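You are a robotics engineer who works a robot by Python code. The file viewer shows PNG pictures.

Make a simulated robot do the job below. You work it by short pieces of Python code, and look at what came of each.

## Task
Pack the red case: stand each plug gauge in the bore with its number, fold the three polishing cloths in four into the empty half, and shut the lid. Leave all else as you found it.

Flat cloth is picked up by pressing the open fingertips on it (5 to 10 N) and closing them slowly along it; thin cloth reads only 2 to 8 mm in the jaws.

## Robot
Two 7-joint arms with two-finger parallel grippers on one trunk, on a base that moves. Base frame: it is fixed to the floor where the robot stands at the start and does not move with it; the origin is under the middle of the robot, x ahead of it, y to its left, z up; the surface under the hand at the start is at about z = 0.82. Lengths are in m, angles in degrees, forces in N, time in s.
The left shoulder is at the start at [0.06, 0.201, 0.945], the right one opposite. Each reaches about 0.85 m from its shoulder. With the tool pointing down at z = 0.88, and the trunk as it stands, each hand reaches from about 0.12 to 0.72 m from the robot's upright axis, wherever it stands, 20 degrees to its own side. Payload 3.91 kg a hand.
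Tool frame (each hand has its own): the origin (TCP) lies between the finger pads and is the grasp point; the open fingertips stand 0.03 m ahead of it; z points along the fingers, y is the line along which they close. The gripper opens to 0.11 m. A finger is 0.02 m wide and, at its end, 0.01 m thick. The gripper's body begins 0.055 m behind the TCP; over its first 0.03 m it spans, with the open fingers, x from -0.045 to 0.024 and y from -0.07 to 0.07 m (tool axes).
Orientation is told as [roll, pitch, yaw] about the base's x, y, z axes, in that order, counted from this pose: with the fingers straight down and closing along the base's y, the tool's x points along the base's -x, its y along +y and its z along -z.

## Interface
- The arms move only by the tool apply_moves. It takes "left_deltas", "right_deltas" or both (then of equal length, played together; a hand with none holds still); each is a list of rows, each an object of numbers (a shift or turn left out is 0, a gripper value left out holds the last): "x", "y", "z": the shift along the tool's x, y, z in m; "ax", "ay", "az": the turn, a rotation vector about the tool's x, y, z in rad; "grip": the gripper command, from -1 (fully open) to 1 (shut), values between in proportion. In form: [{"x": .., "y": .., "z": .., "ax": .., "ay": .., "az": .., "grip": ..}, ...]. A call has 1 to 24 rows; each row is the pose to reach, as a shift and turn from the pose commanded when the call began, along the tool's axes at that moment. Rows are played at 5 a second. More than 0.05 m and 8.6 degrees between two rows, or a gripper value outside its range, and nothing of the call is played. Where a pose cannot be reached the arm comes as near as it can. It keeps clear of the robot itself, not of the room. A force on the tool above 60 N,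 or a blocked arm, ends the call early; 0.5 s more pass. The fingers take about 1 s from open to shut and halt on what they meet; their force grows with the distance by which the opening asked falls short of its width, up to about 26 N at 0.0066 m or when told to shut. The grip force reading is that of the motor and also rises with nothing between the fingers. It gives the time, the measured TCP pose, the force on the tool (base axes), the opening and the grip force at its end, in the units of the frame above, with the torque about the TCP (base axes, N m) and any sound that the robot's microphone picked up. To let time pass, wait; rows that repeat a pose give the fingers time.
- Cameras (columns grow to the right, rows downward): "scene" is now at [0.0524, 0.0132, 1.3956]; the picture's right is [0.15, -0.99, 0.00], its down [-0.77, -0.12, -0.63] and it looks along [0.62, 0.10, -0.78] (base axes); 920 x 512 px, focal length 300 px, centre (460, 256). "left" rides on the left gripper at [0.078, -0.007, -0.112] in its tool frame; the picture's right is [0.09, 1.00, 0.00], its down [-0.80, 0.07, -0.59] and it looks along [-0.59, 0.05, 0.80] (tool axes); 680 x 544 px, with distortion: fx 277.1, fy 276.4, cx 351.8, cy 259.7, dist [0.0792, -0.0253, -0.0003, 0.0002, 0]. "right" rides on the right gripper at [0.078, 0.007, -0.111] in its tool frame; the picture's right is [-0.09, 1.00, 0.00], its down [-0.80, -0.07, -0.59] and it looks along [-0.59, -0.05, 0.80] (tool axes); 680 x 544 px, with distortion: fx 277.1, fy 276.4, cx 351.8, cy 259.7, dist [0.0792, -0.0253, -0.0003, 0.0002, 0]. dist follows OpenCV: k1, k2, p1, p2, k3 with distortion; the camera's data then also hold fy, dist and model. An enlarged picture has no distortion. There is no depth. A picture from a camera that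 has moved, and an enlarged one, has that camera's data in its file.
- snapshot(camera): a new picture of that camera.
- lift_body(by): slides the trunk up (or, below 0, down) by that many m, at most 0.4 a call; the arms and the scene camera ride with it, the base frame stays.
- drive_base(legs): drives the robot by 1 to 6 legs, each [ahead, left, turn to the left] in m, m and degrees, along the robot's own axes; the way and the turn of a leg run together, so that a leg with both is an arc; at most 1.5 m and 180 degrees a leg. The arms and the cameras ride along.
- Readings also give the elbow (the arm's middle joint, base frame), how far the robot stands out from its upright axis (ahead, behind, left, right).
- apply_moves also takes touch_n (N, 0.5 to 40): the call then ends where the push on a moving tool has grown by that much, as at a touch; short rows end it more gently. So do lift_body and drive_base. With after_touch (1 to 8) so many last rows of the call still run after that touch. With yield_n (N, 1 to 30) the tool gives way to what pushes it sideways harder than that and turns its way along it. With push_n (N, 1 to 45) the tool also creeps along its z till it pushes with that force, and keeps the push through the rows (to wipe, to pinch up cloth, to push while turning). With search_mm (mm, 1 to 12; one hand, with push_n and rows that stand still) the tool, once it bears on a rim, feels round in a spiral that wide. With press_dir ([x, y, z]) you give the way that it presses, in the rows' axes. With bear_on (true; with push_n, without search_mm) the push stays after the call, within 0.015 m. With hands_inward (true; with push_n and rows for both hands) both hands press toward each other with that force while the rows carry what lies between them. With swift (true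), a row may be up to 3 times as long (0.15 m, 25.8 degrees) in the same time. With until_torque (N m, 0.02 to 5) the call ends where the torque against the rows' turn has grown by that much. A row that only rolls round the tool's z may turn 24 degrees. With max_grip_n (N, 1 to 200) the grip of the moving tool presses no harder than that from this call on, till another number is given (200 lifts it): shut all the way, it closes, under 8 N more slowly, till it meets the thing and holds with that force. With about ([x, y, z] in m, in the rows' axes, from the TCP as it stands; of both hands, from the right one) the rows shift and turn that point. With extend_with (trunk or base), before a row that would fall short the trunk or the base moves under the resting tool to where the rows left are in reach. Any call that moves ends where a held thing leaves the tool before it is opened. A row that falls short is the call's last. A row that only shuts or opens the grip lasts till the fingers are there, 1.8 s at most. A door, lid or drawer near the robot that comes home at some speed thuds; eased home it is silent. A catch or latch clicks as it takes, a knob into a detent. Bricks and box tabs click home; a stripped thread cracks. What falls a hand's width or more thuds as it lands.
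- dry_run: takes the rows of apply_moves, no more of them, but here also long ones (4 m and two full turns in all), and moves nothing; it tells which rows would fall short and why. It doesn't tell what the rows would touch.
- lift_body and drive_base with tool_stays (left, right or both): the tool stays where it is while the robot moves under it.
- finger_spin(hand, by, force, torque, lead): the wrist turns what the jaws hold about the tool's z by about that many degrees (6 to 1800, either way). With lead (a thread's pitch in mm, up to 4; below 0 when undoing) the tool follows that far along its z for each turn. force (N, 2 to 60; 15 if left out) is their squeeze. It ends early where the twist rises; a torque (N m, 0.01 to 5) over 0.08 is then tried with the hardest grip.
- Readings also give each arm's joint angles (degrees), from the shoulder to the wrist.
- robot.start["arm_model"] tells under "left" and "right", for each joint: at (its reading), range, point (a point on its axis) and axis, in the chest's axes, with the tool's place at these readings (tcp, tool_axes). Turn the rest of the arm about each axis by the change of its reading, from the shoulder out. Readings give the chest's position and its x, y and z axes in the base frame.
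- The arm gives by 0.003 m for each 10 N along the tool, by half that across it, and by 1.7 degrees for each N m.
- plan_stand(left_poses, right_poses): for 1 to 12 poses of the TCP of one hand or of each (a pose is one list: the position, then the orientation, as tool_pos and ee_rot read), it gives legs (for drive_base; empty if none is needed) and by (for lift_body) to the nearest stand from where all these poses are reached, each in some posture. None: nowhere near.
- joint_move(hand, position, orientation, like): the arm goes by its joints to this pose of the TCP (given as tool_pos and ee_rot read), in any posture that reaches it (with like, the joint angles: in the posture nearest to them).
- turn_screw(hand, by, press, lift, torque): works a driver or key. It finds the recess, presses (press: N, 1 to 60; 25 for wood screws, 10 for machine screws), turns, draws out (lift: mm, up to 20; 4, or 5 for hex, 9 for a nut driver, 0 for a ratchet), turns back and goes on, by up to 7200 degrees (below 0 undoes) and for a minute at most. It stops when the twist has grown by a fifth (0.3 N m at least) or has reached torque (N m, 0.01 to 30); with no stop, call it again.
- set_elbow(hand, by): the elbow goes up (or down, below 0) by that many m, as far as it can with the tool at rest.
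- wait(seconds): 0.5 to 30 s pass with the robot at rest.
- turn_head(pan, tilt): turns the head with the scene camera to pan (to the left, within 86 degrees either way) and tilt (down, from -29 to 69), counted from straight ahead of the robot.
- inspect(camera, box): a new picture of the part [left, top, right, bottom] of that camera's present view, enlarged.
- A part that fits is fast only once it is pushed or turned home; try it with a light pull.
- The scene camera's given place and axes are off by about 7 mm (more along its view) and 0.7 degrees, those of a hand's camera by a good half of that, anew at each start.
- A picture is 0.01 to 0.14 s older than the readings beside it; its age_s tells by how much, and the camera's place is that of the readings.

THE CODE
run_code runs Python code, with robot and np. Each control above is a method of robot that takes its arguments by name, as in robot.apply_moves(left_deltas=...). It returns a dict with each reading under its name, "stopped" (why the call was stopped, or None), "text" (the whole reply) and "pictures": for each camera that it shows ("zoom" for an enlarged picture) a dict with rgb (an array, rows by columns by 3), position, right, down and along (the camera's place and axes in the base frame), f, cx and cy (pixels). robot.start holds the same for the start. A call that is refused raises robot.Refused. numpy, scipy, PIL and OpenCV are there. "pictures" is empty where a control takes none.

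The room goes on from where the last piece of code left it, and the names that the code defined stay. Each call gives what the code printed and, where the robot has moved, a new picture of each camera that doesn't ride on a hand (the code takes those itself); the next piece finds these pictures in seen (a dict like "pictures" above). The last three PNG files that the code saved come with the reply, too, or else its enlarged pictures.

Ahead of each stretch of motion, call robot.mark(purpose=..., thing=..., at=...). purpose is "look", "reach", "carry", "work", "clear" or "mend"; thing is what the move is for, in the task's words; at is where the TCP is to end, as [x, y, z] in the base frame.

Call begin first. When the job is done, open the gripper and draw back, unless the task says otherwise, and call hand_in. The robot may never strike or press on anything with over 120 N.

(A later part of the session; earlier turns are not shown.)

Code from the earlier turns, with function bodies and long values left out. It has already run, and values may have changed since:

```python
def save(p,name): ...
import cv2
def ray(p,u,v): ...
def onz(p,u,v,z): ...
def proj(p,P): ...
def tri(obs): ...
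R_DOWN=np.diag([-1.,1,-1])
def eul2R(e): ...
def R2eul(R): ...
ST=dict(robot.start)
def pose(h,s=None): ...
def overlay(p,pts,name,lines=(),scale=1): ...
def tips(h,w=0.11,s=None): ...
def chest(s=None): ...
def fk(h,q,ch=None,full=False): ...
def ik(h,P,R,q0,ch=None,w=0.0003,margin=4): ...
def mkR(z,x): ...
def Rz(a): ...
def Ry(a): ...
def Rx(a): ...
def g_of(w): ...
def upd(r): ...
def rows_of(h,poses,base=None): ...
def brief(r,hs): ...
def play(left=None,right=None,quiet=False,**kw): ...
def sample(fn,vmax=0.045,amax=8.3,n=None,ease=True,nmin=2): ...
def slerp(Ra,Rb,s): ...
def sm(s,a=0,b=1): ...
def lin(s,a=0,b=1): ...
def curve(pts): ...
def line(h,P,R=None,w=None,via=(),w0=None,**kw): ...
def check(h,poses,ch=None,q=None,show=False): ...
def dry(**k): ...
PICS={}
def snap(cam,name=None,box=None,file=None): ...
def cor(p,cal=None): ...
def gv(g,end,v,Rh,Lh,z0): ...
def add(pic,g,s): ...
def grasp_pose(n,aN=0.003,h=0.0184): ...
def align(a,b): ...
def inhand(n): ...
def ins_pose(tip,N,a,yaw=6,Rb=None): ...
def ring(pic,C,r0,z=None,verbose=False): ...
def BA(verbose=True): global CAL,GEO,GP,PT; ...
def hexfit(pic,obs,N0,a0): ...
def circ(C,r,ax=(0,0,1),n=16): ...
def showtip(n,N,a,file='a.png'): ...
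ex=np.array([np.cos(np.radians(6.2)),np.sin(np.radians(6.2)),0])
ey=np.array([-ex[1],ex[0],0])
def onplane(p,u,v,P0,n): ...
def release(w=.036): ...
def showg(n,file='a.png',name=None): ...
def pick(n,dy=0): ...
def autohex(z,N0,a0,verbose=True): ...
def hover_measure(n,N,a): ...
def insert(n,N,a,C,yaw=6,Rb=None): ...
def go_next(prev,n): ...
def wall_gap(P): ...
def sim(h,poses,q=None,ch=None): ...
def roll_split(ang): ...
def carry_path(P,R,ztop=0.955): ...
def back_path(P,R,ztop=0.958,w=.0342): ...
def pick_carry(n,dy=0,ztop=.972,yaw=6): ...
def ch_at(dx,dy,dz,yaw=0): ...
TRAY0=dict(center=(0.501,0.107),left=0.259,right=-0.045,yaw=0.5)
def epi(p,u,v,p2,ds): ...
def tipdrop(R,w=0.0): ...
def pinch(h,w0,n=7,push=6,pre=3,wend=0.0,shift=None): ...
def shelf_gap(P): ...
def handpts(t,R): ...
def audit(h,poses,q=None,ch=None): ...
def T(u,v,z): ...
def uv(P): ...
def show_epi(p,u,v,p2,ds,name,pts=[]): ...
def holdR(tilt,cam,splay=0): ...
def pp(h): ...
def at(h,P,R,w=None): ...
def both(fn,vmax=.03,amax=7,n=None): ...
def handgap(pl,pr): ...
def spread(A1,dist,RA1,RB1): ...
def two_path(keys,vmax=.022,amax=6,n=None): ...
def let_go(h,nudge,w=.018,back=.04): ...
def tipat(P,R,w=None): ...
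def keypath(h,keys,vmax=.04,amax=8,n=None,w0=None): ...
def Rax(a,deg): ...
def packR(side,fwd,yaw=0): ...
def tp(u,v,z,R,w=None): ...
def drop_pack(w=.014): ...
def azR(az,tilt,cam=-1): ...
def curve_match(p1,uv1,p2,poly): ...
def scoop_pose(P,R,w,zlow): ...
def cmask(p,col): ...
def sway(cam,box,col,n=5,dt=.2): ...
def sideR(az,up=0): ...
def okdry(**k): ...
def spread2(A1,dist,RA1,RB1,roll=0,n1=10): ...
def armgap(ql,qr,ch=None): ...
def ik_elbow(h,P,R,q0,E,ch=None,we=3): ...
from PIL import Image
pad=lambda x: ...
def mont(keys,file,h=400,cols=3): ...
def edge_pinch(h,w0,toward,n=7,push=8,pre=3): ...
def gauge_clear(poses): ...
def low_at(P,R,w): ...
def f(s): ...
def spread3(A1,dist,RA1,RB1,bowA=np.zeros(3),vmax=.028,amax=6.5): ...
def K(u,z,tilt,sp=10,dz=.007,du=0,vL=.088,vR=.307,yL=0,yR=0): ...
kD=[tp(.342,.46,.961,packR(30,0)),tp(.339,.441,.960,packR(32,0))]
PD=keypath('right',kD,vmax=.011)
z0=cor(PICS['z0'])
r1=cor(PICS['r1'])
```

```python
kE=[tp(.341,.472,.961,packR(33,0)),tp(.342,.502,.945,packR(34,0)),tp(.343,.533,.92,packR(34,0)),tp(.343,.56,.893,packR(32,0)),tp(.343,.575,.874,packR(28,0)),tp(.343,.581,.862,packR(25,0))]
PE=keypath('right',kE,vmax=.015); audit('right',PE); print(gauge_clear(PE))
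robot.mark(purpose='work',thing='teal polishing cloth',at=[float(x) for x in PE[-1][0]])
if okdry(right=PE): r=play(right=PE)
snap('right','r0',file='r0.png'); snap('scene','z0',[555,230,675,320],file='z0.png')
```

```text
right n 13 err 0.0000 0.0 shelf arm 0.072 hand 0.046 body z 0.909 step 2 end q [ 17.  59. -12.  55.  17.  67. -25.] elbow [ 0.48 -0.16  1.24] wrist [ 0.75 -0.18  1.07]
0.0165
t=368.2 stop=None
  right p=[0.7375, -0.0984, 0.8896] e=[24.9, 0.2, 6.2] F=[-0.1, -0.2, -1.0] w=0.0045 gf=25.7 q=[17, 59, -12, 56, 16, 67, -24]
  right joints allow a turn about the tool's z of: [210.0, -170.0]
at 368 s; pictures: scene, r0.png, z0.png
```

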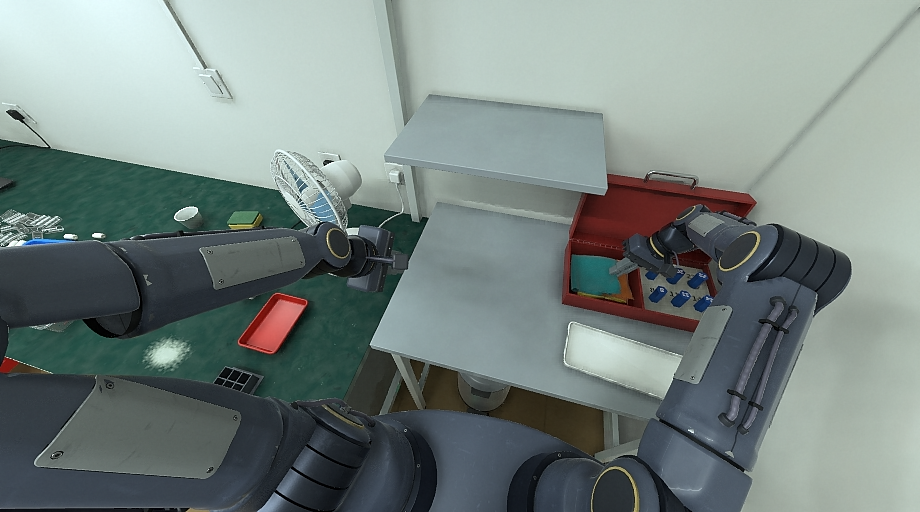

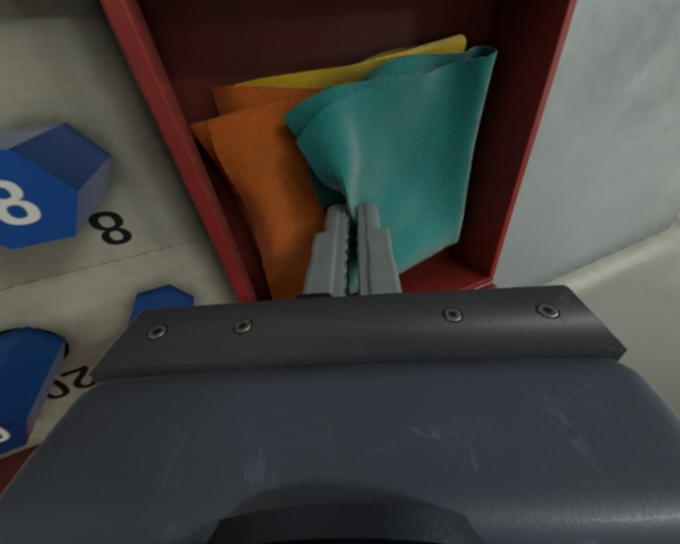

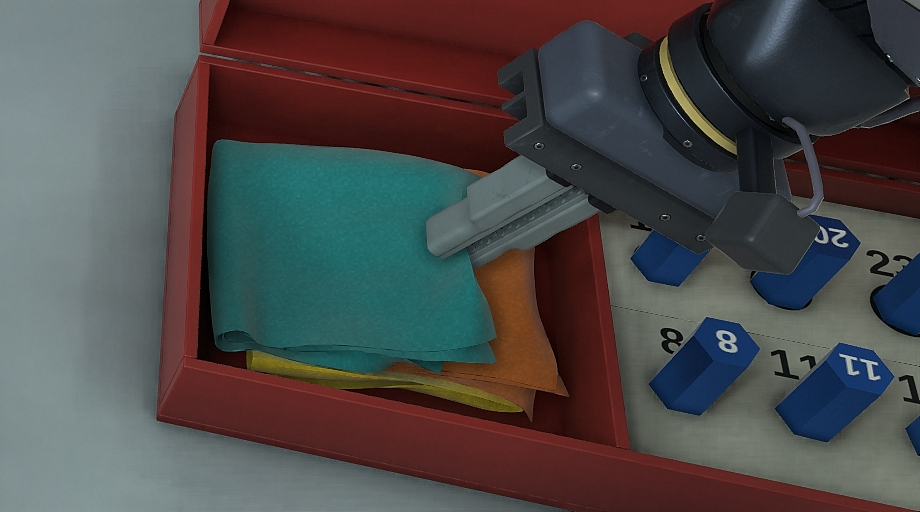

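```python
z0=cor(PICS['z0']); r0=cor(PICS['r0'])
for a,b in [((495,363),(284,118)),((497,337),(297,141)),((219,348),(497,51)),((216,141),(459,242))]:
    P_,e=tri([(z0,*a),(r0,*b)]); print(uv(P_),e)
print(uv(onz(z0,442,375,.841)))
```

```text
[0.2898 0.6062 0.8495] [array([-0.5, -0.7]), array([-0.7, -0.5])]
[0.2983 0.6042 0.8584] [array([-0.2, -0.3]), array([-0.3, -0.2])]
[0.274  0.4806 0.8429] [array([-1.9, -7.4]), array([-3.2, -6.1])]
[0.4047 0.4772 0.8405] [array([ 0.4, -2.2]), array([-0.5, -1.3])]
[0.2825 0.5852 0.841 ]
at 368 s; pictures: none, as the robot has not moved
```

```python
t,R=pose('right'); s=-ex*.002+ey*.009; w=.016; up=-R[:,2]
rows=[(t+s*.6-[0,0,.001],R,0.0),(t+s-[0,0,.002],R,0.0),(t+s-[0,0,.001],R,w),(t+s,R,w),(t+s+up*.008,R,w),(t+s+up*.022-ey*.003,R,w),(t+s+up*.042-ey*.006,R,w),(t+s+up*.068-ey*.008,R,w),(t+s+up*.09-ey*.01+[0,0,.005],R,w)]
print(gauge_clear(rows))
robot.mark(purpose='clear',thing='teal polishing cloth',at=[float(x) for x in rows[-1][0]])
r=play(right=rows)
snap('right','r0',file='r0.png'); snap('scene','z0',[555,230,675,320],file='z0.png'); snap('scene','zlid',[590,150,770,250],file='z1.png')
```

```text
0.0149
t=371.5 stop=None
  right p=[0.7392, -0.137, 0.9768] e=[24.9, 0.2, 6.1] F=[-0.1, -0.2, -1.4] w=0.0155 gf=0.1 q=[18, 52, -12, 50, 15, 79, -23]
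  right joints allow a turn about the tool's z of: [210.0, -160.0]
at 372 s; pictures: scene, r0.png, z0.png, z1.png
```

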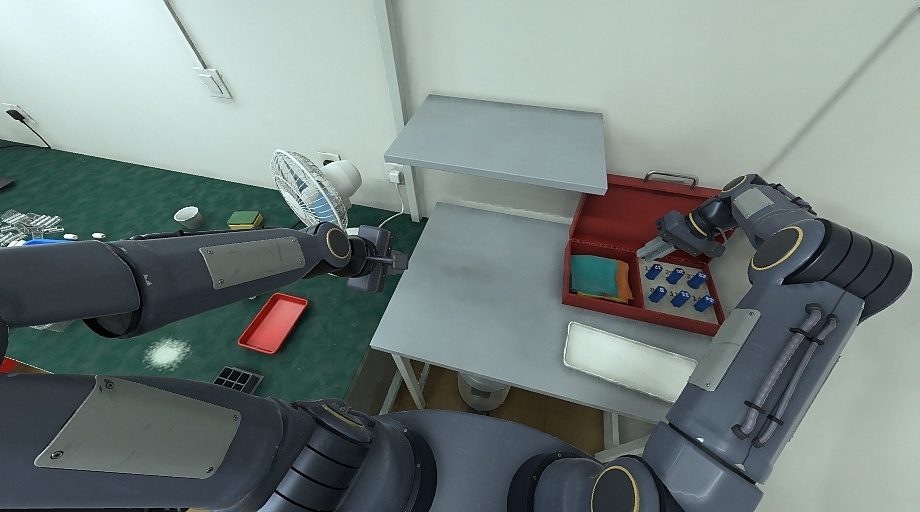

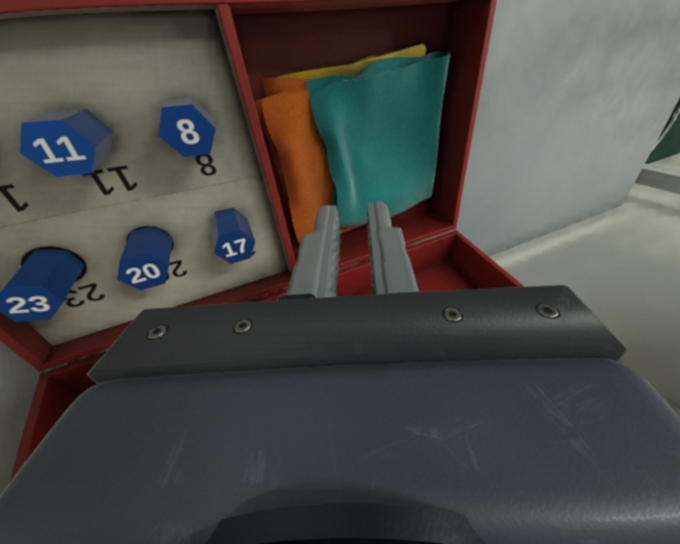

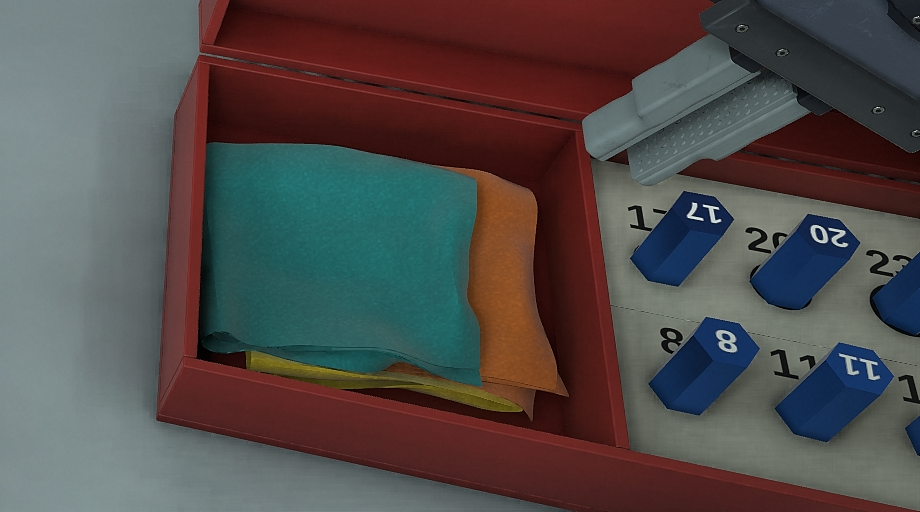

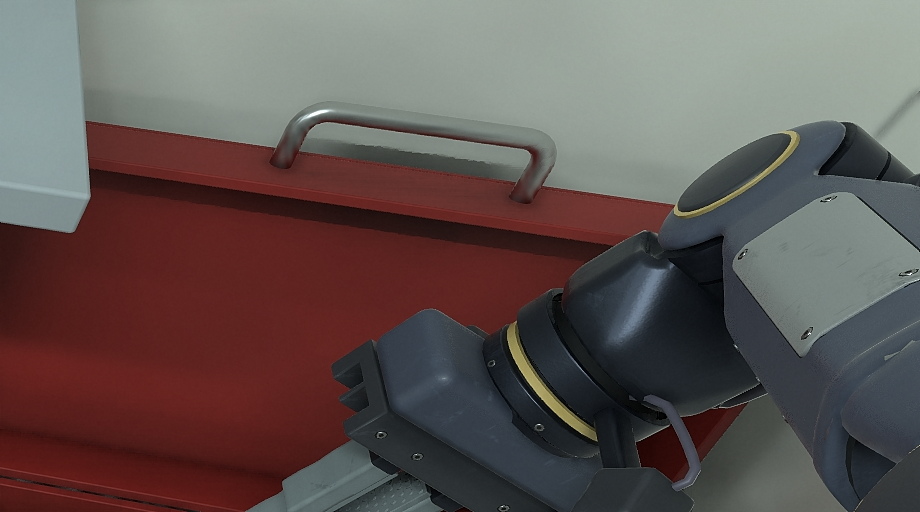

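```python
Hh=T(.49,.655,1.09)
for k,p in PICS.items():
    try:
        q=cor(p); d=Hh-np.array(q['position'])
        if d@np.array(q['along'])<=0: continue
        x=proj(q,Hh); h_,w_=np.array(p['rgb']).shape[:2]
        if 10<x[0]<w_-10 and 10<x[1]<h_-10: print(k,p['cam'],np.round(p['position'],2),round(p['f']),np.round(x))
    except Exception as e: print(k,'err',e)
```

```text
S0 scene [0.05 0.01 1.4 ] 300 [578.  76.]
Zcase0 scene [0.05 0.01 1.4 ] 767 [455.  42.]
S1 scene [0.05 0.01 1.4 ] 300 [578.  77.]
R4 right [ 0.63 -0.25  0.96] 277 [484. 457.]
S6 scene [0.05 0.01 1.4 ] 300 [578.  76.]
S8 scene [0.13 0.13 1.39] 300 [721. 113.]
L11 left [0.37 0.36 1.25] 277 [347. 191.]
zlh1 left [0.37 0.36 1.25] 690 [296. 447.]
Lh2 left [0.38 0.38 1.36] 277 [444. 319.]
Rs11 right [0.37 0.27 1.  ] 277 [213. 416.]
S20 scene [0.13 0.13 1.57] 300 [675. 182.]
zlo1 left [0.59 0.33 1.3 ] 796 [ 64. 349.]
Lo1 left [0.59 0.33 1.3 ] 277 [263. 214.]
s0 scene [0.13 0.13 1.56] 300 [675. 182.]
zc scene [0.13 0.13 1.56] 903 [520.  35.]
zlid scene [0.13 0.13 1.55] 1532 [445. 144.]
at 372 s; pictures: none, as the robot has not moved
```

```python
def crop(k,box,s,file=None):
    im=np.array(PICS[k]['rgb'])[box[1]:box[3],box[0]:box[2]]; return cv2.resize(im,None,fx=s,fy=s,interpolation=cv2.INTER_CUBIC)
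Image.fromarray(crop('S8',(600,80,840,240),5)).save('c1.png')
Image.fromarray(crop('zlh1',(180,330,480,544),4)).save('c2.png')
Image.fromarray(crop('Zcase0',(230,0,680,250),2.5)).save('c3.png')
```

```text
at 372 s; pictures: c1.png, c2.png, c3.png
```

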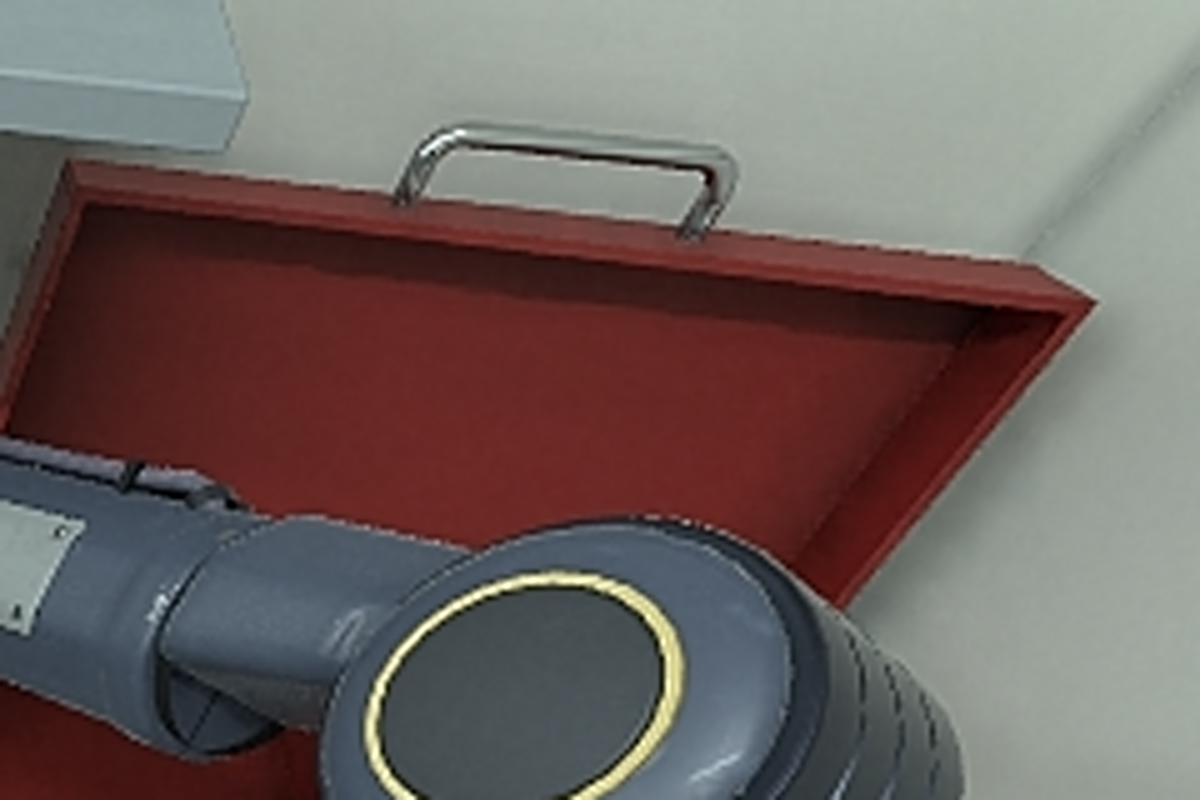

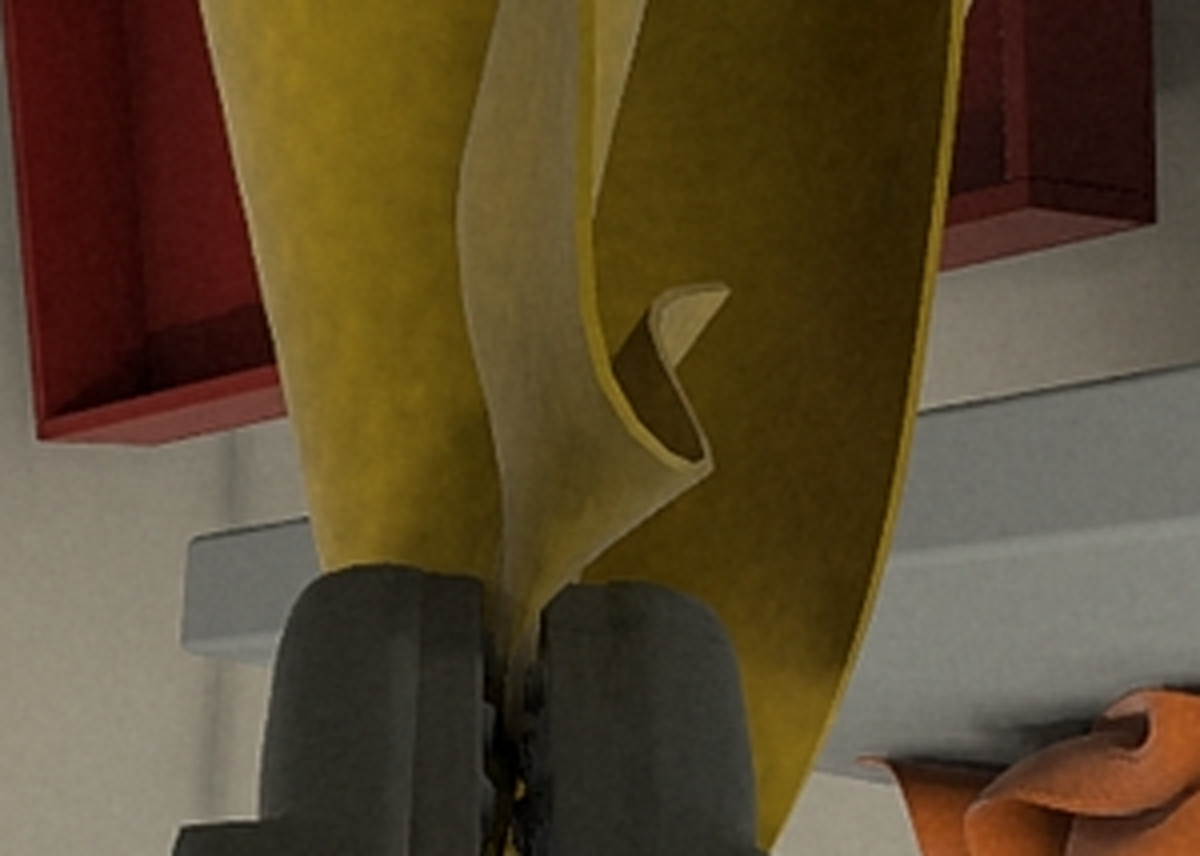

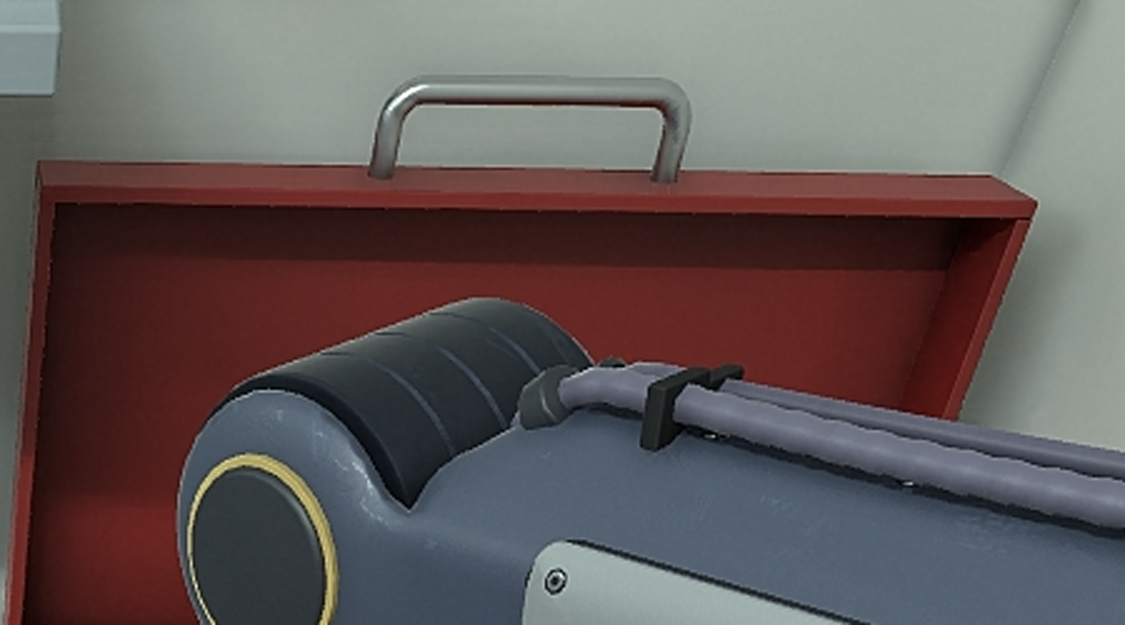

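```python
a=cor(PICS['Zcase0']); b=cor(PICS['S8']); c=cor(PICS['zlid']); d=cor(PICS['zc'])
fa=lambda x,y:(a,230+(x+.5)/2.5-.5,(y+.5)/2.5-.5); fb=lambda x,y:(b,600+(x+.5)/5-.5,80+(y+.5)/5-.5)
pts={'footL':[fa(381,174),fb(405,201),(c,281,162)],'footR':[fa(665,179),fb(691,234),(c,521,197)],
'barL':[fa(420,90),fb(465,136),(c,325,112)],'barR':[fa(660,93),fb(715,157),(c,533,139)],
'rimR':[fa(1037,201),fb(1098,301),(d,757,109)],'topR':[fa(990,176),fb(1036,264),(d,735,81)],'rimL':[fa(41,186),fb(77,190)],'topL':[fa(37,161),fb(69,159)]}
LID={}
for k,o in pts.items():
    P_,e=tri(o); LID[k]=uv(P_); print(k,uv(P_),np.round(P_,3),e)
print('hinge',[uv(onz(cor(PICS['z0']),*px,.869)) for px in [(200,54),(575,121),(200,56)]], uv(onz(d,613,291,.869)))
print('front rim outer',uv(onz(cor(PICS['z0']),186,366,.869)),uv(onz(d,671,481,.869)))
```

```text
footL [0.4964 0.5934 1.0638] [ 0.89  -0.081  1.064] [array([ 0.3, -1.6]), array([-0.1,  0.9]), array([-1. , -0.9])]
footR [0.4984 0.7045 1.0626] [ 0.904 -0.192  1.063] [array([ 0.1, -1.4]), array([-0. ,  0.9]), array([-0.7, -1.2])]
barL [0.5009 0.6023 1.0915] [ 0.895 -0.09   1.092] [array([ 0. , -0.6]), array([-0.2,  0.3]), array([ 0.5, -0.2])]
barR [0.4998 0.6933 1.093 ] [ 0.904 -0.18   1.093] [array([ 0.8, -1.8]), array([-0.4,  0.7]), array([-0.9, -0.1])]
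rimR [0.4705 0.8362 1.0675] [ 0.89  -0.325  1.067] [array([ 0.3, -1. ]), array([0.2, 0.6]), array([-1. , -0.7])]
topR [0.5159 0.8387 1.0588] [ 0.936 -0.323  1.059] [array([ 1.4, -1.6]), array([-0.2,  0.6]), array([-1.7, -0.1])]
rimL [0.4771 0.4588 1.0636] [0.856 0.05  1.064] [array([0. , 0.1]), array([ 0.1, -0.1])]
topL [0.5157 0.4589 1.0583] [0.894 0.054 1.058] [array([ 0.3, -0.8]), array([-0.2,  0.3])]
hinge [array([0.4362, 0.46  , 0.869 ]), array([0.4369, 0.6474, 0.869 ]), array([0.4348, 0.46  , 0.869 ])] [0.4371 0.8401 0.869 ]
front rim outer [0.2376 0.4605 0.869 ] [0.2387 0.8397 0.869 ]
at 372 s; pictures: none, as the robot has not moved
```

```python
snap('scene','ztr',[545,300,725,420],file='z0.png'); print(TRAY0)
```

```text
{'center': (0.501, 0.107), 'left': 0.259, 'right': -0.045, 'yaw': 0.5}
at 372 s; pictures: z0.png
```

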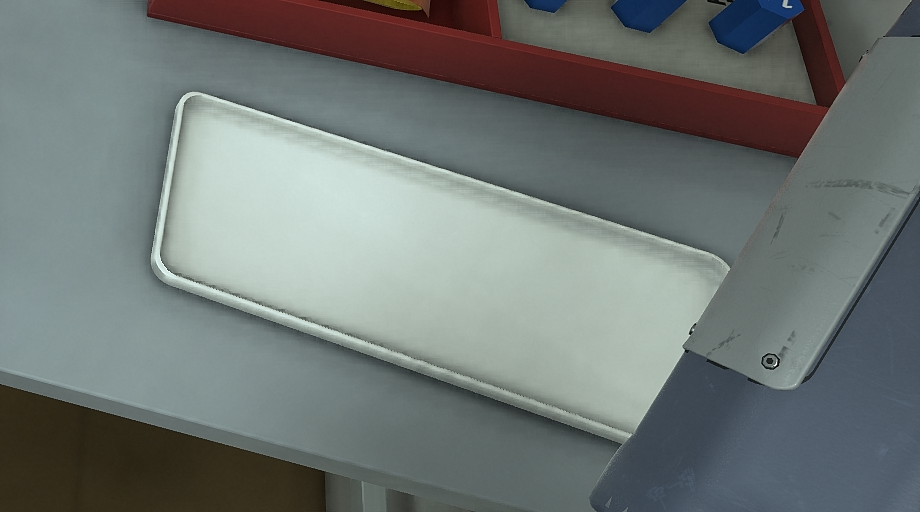

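```python
zt_=cor(PICS['ztr'])
for nm,px in dict(l1=(179,110),l2=(157,252),f1=(210,96),f2=(712,254),n1=(180,280),n2=(625,434)).items(): print(nm,np.round(onz(zt_,*px,.830),4))
RLt=Rz(1.5)@R_DOWN; R0_=pose('left')[1]
Prim=np.array([.509,.001,.854])
kL=[(np.array([.47,.30,1.04]),slerp(R0_,RLt,.35),.02),(np.array([.505,.14,.97]),slerp(R0_,RLt,.8),.022),(np.array([.509,.02,.905]),RLt,.022),(Prim+[0,0,.022],RLt,.022)]
PL=keypath('left',kL,vmax=.035); oL=audit('left',PL)
for a in oL[::2]: print(np.round(a[0]),np.round(a[3][3],2),np.round(a[3][5],2))
print(okdry(left=PL+[(Prim,RLt)]), handgap(PL,[pose('right')]*len(PL)),min(armgap(a[0],ST['right_joint angles']) for a in oL))
```

```text
l1 [ 0.5526 -0.0031  0.83  ]
l2 [ 0.4609 -0.0042  0.83  ]
f1 [ 0.5686 -0.0194  0.83  ]
f2 [ 0.57   -0.2941  0.83  ]
n1 [ 0.4496 -0.0185  0.83  ]
n2 [ 0.4513 -0.2436  0.83  ]
left n 16 err 0.2322 44.6 shelf arm 0.183 hand 0.094 body z 0.931 step 23 end q [-125.  -80. -113.  132. -103.   41.   67.] elbow [0.23 0.63 1.07] wrist [0.36 0.34 1.04]
[-115.   -1. -114.  131.  -13.   17.   83.] [0.08 0.43 1.42] [0.32 0.41 1.23]
[-125.  -21. -106.  126.  -55.   34.  113.] [0.12 0.53 1.37] [0.36 0.38 1.23]
[-125.  -49.  -90.  125.  -75.   58.  114.] [0.19 0.61 1.24] [0.37 0.37 1.22]
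[-125.  -60.  -90.  126.  -80.   59.  101.] [0.2  0.63 1.18] [0.38 0.37 1.19]
[-125.  -80.  -91.  128.  -92.   65.   88.] [0.23 0.63 1.07] [0.38 0.36 1.13]
[-125.  -80.  -98.  129.  -94.   57.   78.] [0.23 0.63 1.07] [0.37 0.35 1.1 ]
[-125.  -80. -104.  131.  -97.   49.   71.] [0.23 0.63 1.07] [0.37 0.35 1.08]
[-125.  -80. -112.  132. -102.   42.   67.] [0.23 0.63 1.07] [0.36 0.34 1.05]
DRY: left hand would fall short: row 5, 6, 7, 8, 9, 10, 11, 12, 13, 14, 15, 16, 17 (row 5: joint 1 at its end (1 is at the shoulder); short by 0.019 m and 6.0 degrees; another posture of the arm reaches the last pose; with extend_with the robot looks for a place from which the rows are in reach)
False 0.1645481670965666 0.40279006254495525
at 372 s; pictures: scene
```

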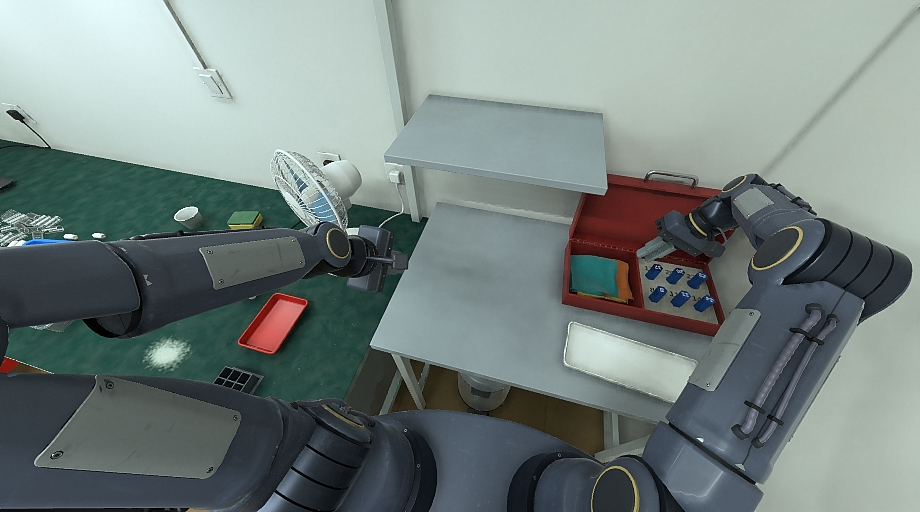

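```python
HU,HZ,HR,HV=.436,.869,.232,.648; TH0=106.1; TH1=5.5; DEP=.016   # bar sits DEP ahead of the TCP
def bar(th): return T(HU-HR*np.cos(np.radians(th)),HV,HZ+HR*np.sin(np.radians(th)))
def tiltof(th): return 30+32*lin((TH0-th)/(TH0-TH1),.35,1)
def lidpose(th,cam,w=None,off=0):
    R=holdR(tiltof(th),cam); return (bar(th)-R[:,2]*(DEP+off),R,w)
for cam in(1,-1):
    R0_=pose('right')[1]; G=lidpose(TH0,cam,.026)
    kR=[(T(.345,.648,1.05),slerp(R0_,G[1],.35),.02),(T(.395,.648,1.135),slerp(R0_,G[1],.8),.026),lidpose(TH0,cam,.026,.042)]
    PR=keypath('right',kR,vmax=.03); ARC=[lidpose(th,cam) for th in np.linspace(TH0,TH1,18)]
    o=audit('right',PR+[G]+ARC); print(cam,len(PR),min(wall_gap(x[3][3]) for x in o),okdry(right=PR+[G]))
    for x in o[len(PR)::4]: print(np.round(x[0]),np.round(x[3][3],2),np.round(x[3][5],2))
```

```text
right n 32 err 0.0003 0.2 shelf arm 0.129 hand 0.098 body z 0.863 step 21 end q [ 62.  43.  23. 130. -25. -50.  58.] elbow [ 0.34 -0.32  1.27] wrist [ 0.41 -0.19  1.  ]
1 13 0.10075639988579047 True
[  5.  59. -35.  22.  19.  66.  73.] [ 0.48 -0.1   1.26] [ 0.79 -0.15  1.28]
[ -5.  42. -37.  56.  16.  52.  68.] [ 0.42 -0.1   1.34] [ 0.72 -0.15  1.29]
[-12.  26. -39.  87.  13.  33.  64.] [ 0.34 -0.12  1.4 ] [ 0.62 -0.17  1.26]
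[ 21.  14.  -3. 115.  18.   1.  46.] [ 0.29 -0.2   1.4 ] [ 0.51 -0.18  1.18]
[ 58.  29.  25. 130. -16. -35.  61.] [ 0.32 -0.29  1.33] [ 0.43 -0.19  1.06]
right n 33 err 0.0001 0.1 shelf arm 0.140 hand 0.124 body z 0.863 step 14 end q [  42.   40.   -0.  130.  -30.  -57. -106.] elbow [ 0.39 -0.26  1.3 ] wrist [ 0.41 -0.19  1.  ]
-1 14 0.15572437177511445 True
[  11.   58.   -3.   22.  -12.   66. -100.] [ 0.48 -0.13  1.25] [ 0.79 -0.15  1.28]
[ 10.  39.  -4.  56. -13.  52. -97.] [ 0.41 -0.16  1.34] [ 0.72 -0.15  1.29]
[ 11.  22.  -6.  87. -15.  34. -96.] [ 0.33 -0.18  1.39] [ 0.62 -0.17  1.26]
[  23.   14.   -1.  115.  -15.    1. -101.] [ 0.29 -0.2   1.4 ] [ 0.51 -0.18  1.18]
[  37.   27.    1.  130.  -26.  -38. -102.] [ 0.34 -0.24  1.35] [ 0.43 -0.19  1.06]
at 372 s; pictures: scene
```

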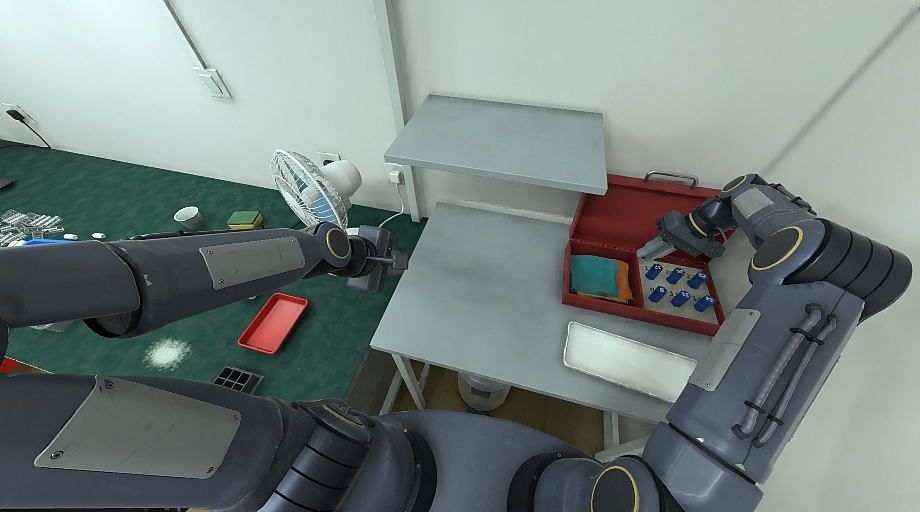

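```python
def tiltof(th): return 30+18*lin((TH0-th)/(TH0-TH1),.4,1)
cam=-1; R0_=pose('right')[1]; G=lidpose(TH0,cam,.025)
kR=[(T(.345,.648,1.05),slerp(R0_,G[1],.35),.02),(T(.395,.648,1.132),slerp(R0_,G[1],.8),.025),lidpose(TH0,cam,.025,.036)]
PR=keypath('right',kR,vmax=.03)
def lid_clear(poses):
    m=1
    for p in poses:
        for x in [(a,b,c) for a in(-.045,.024) for b in(-.07,.07) for c in(-.055,-.085)]+[(0,s*.024,.03) for s in(-1,1)]+[(.1,0,-.11)]:
            u_,v_,z_=uv(p[0]+p[1]@np.array(x)); al=(u_-HU)*.184+(z_-HZ)*.983; nn=(u_-HU)*.983-(z_-HZ)*.184
            m=min(m,np.hypot(max(al-.2,0),max(-nn,nn-.043,0)))
    return round(float(m),4)
print(lid_clear(PR),lid_clear([G]))
robot.mark(purpose='reach',thing="the red case's lid",at=[float(x) for x in G[0]])
if okdry(right=PR): r=play(right=PR)
snap('right','rl',file='r0.png'); snap('right','rl2',[250,60,460,260],file='r1.png'); snap('scene','zl2',[555,150,775,340],file='z0.png')
```

```text
0.0337 0.0047
t=375.0 stop=None
  right p=[0.8734, -0.1367, 1.137] e=[-29.9, 0.3, 96.5] F=[0.2, 0.0, 0.4] w=0.0255 gf=0.0 q=[10, 51, -4, 29, -12, 66, -100]
  right joints allow a turn about the tool's z of: [280.0, -70.0]
at 375 s; pictures: scene, r0.png, r1.png, z0.png
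```

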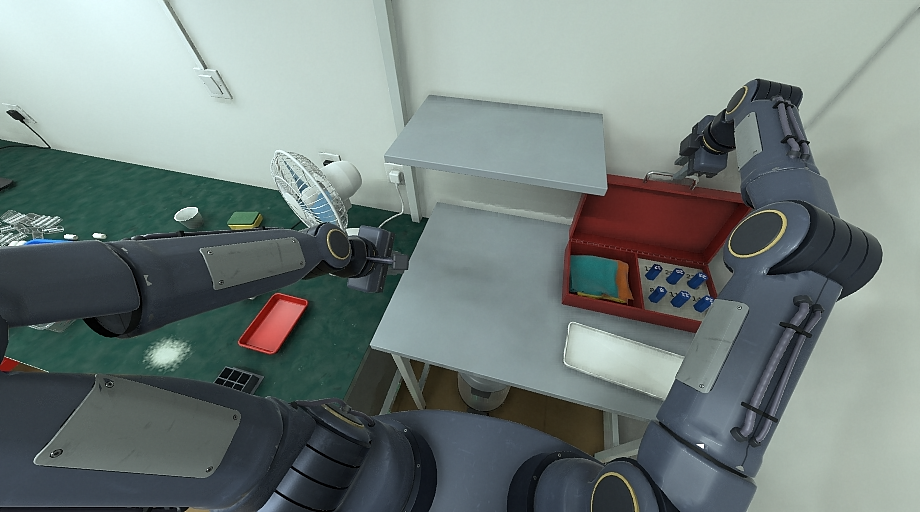

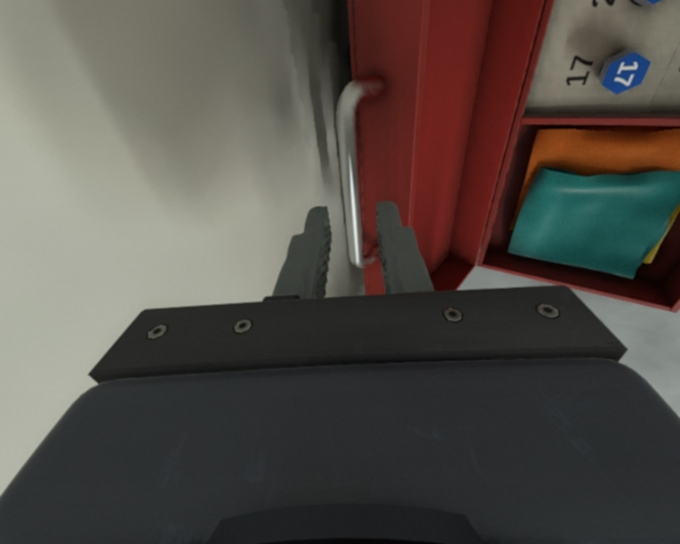

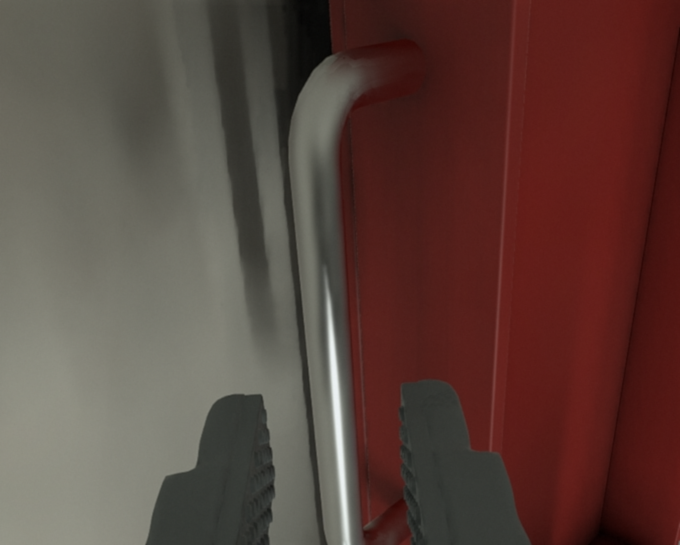

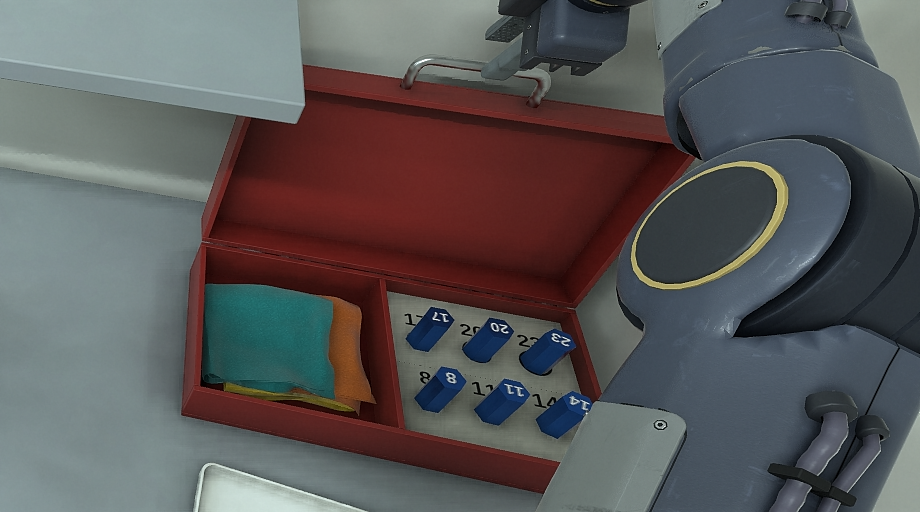

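```python
e=cor(PICS['rl2']); t,R=pose('right')
for k in ['footR','barR','barL']: print(k,np.round(proj(e,T(*LID[k]))))
print([np.round(proj(e,bar(TH0)-ey*dv)) for dv in(-.03,0,.03)],e['f'])
P_,er=tri(pts['footR']+[(e,412,66)]); print(uv(P_),er)
dd=(bar(TH0)-ey*.03-e['position'])@e['along']; print('diam',49*dd/e['f'],R.T@(bar(TH0)-t))
snap('right','rl3',[480,0,680,320],file='r1.png'); snap('scene','zl3',[560,240,650,315],file='z0.png')
```

```text
footR [394.  74.]
barR [316. 165.]
barL [346. 547.]
[array([343., 497.]), array([335., 385.]), array([324., 247.])] 778.4
[0.4956 0.704  1.0634] [array([ 0.5, -1.1]), array([0.4, 1.1]), array([0.4, 0.7]), array([-7.8, 10.9])]
diam 0.009854740192030639 [ 0.0012 -0.0001  0.0521]
at 375 s; pictures: r1.png, z0.png
```

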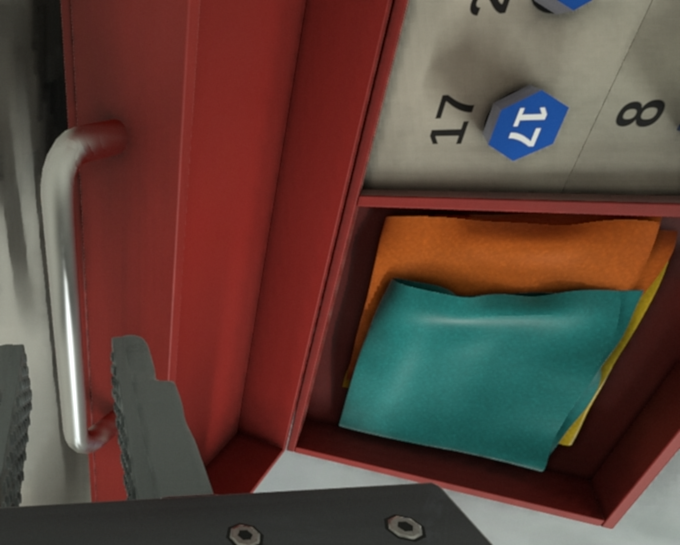

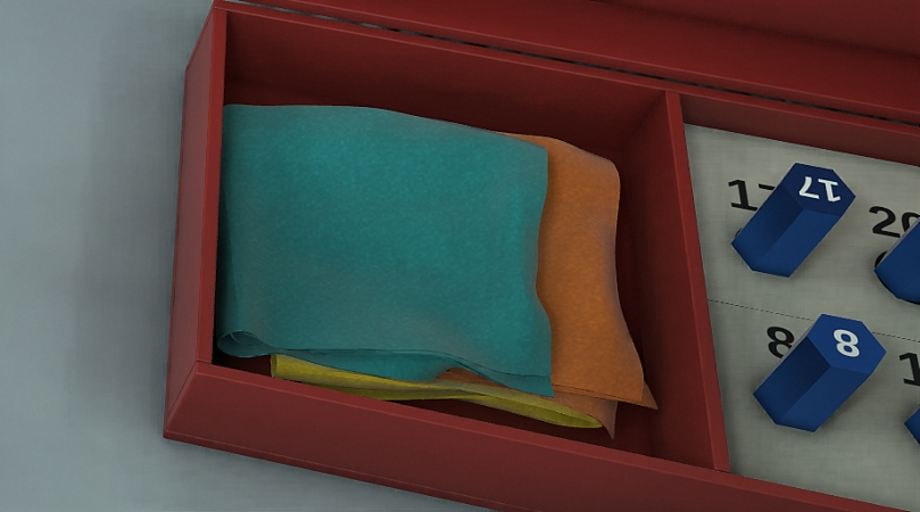

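```python
G=lidpose(TH0,cam,.025); wc=.0125
rows=line('right',G[0],G[1],vmax=.016); rows=[(p[0],p[1],.025) for p in rows]; rows[-1]=(G[0],G[1],.019); rows+=[(G[0],G[1],wc)]
r=play(right=rows)
robot.mark(purpose='work',thing="the red case's lid",at=[float(x) for x in lidpose(TH1,cam)[0]])
if not r['stopped'] and np.linalg.norm(r['right_ft_force'])<10:
    r=play(right=[lidpose(th,cam,wc) for th in (104.5,101.5,97.5,93.5,90.5)])
snap('right','r0',file='r0.png')
```

```text
t=376.4 stop=None
  right p=[0.8915, -0.1366, 1.1058] e=[-30.1, -0.4, 95.8] F=[0.1, -0.2, 0.6] w=0.0125 gf=0.1 q=[11, 57, -4, 24, -11, 65, -100]
  right joints allow a turn about the tool's z of: [280.0, -70.0]
t=377.9 stop=None
  right p=[0.8296, -0.1426, 1.1146] e=[-30.2, 0.1, 96.4] F=[0.4, 0.4, 1.1] w=0.0125 gf=0.6 q=[10, 40, -5, 53, -13, 52, -98]
  right joints allow a turn about the tool's z of: [300.0, -80.0]
at 378 s; pictures: scene, r0.png
```

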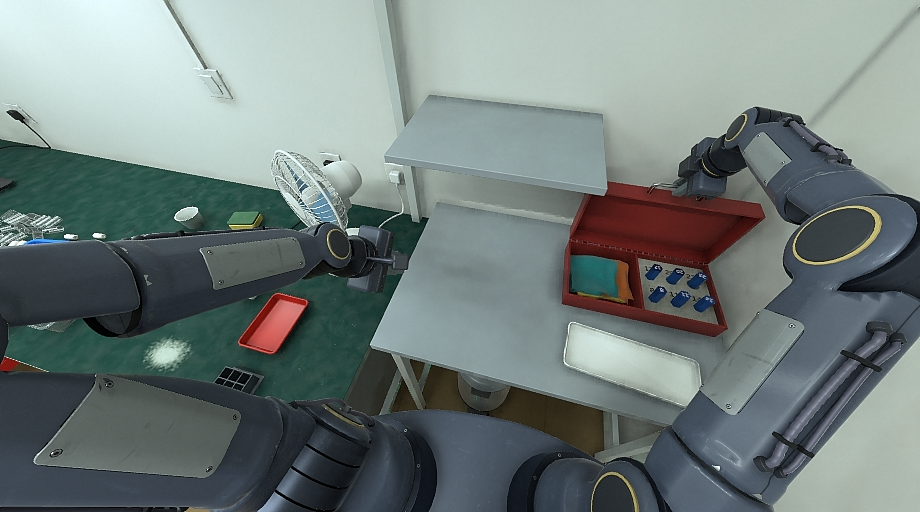

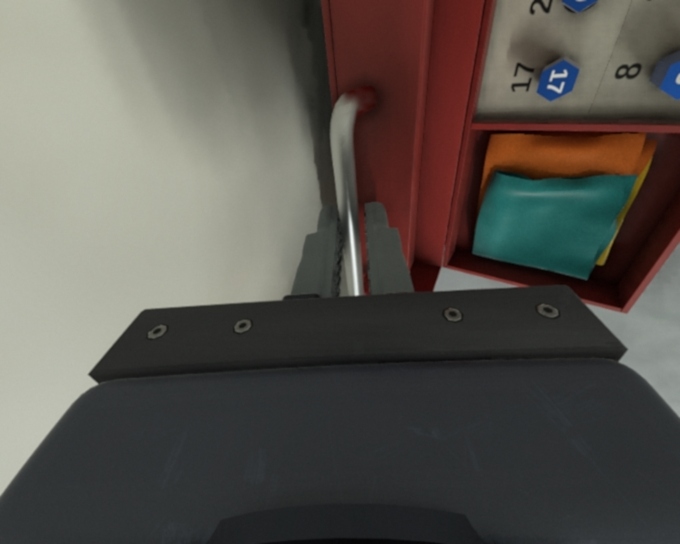

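```python
w_=np.r_[.5,.85,np.ones(11),.85,.7,.55,.4,.25]; ths=90.5-(90.5-10.5)*np.cumsum(w_)/w_.sum()
ARC=[lidpose(th,cam,wc) for th in ths]; o=audit('right',ARC); print(min(wall_gap(x[3][3]) for x in o))
if okdry(right=ARC): r=play(right=ARC)
print(ST['right_elbow'],wall_gap(ST['right_elbow']))
snap('right','r0',file='r0.png'); snap('scene','z0',[545,220,765,360],file='z0.png')
```

```text
right n 18 err 0.0000 0.0 shelf arm 0.163 hand 0.153 body z 0.909 step 7 end q [  32.   28.   -2.  127.  -22.  -27. -103.] elbow [ 0.35 -0.23  1.36] wrist [ 0.45 -0.18  1.06]
0.1960353651357616
t=381.9 stop=None
  right p=[0.5963, -0.1683, 0.9222] e=[-46.3, 0.0, 96.1] F=[-1.0, -0.5, -0.6] w=0.0127 gf=1.2 q=[35, 28, 1, 127, -20, -27, -106]
  right joints allow a turn about the tool's z of: [360.0, -180.0]
[0.344, -0.233, 1.355] 0.1906856897983589
at 382 s; pictures: scene, r0.png, z0.png
```

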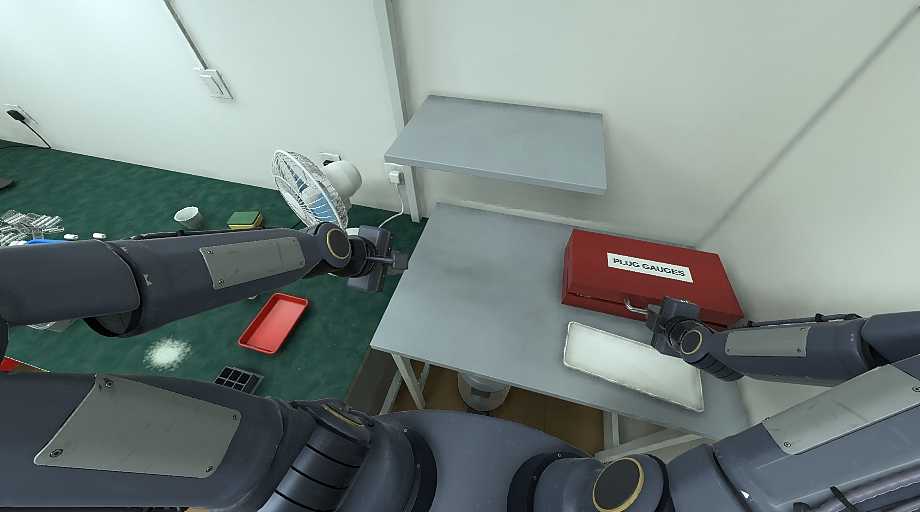

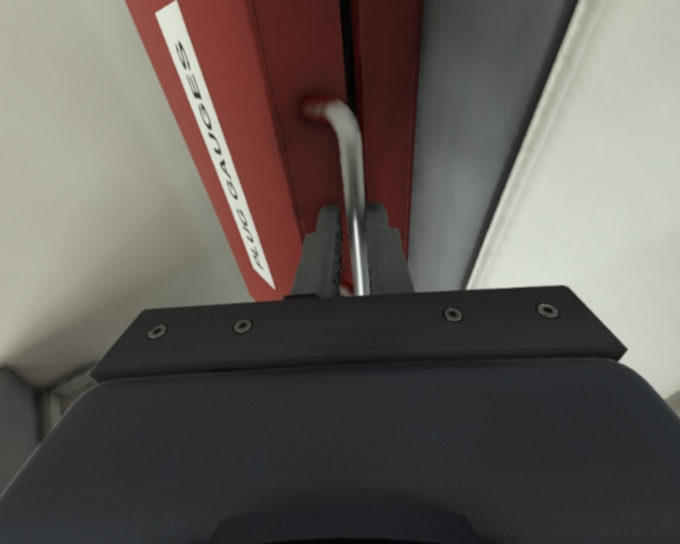

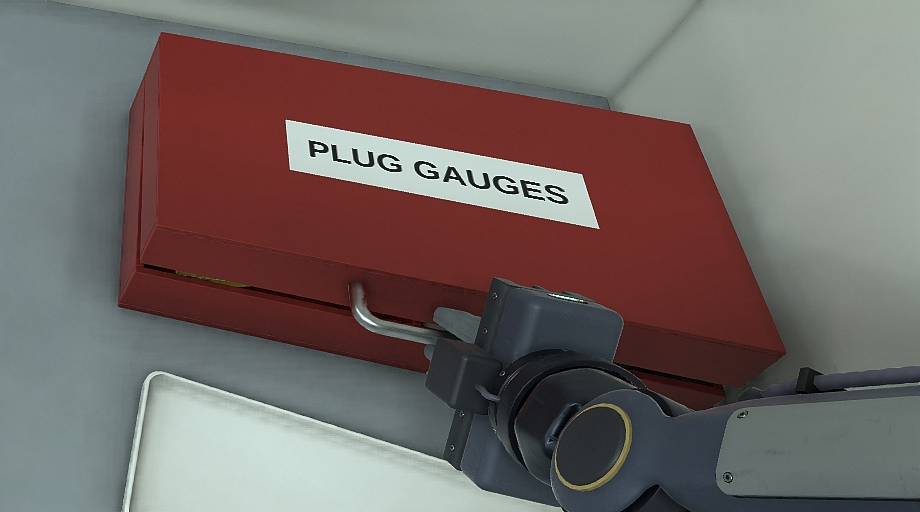

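```python
rows=[lidpose(th,cam,wc) for th in (9.4,8.3,7.3,6.4,5.6,4.9,4.2,3.6,3.0)]
r=play(right=rows,touch_n=6)
t,R=pose('right'); b_=uv(t+R[:,2]*DEP); print(b_,np.degrees(np.arctan2(b_[2]-HZ,HU-b_[0])))
snap('right','r1',[230,0,460,230],file='r1.png'); snap('scene','z0',[545,220,765,360],file='z0.png'); snap('scene','z1',[555,255,635,320],file='z1.png')
```

```text
t=383.8 stop=stopped in row 7 (right hand): the force on the tool changed by as much as was asked; the commanded pose now lies on the row's line, as far along as the tool got
  right p=[0.5955, -0.1686, 0.9043] e=[-48.1, 0.2, 96.2] F=[2.6, -0.2, 1.9] w=0.0129 gf=1.4 q=[36, 32, 0, 127, -21, -33, -106]
  right joints allow a turn about the tool's z of: [360.0, -170.0] | heard: click | stopped in row 7 (right hand): the force on the tool changed by as much as was asked; the commanded pose now lies on the row's line, as far along as the tool got
[0.2065 0.6484 0.8936] 6.122299879590123
at 384 s; pictures: scene, r1.png, z0.png, z1.png
```

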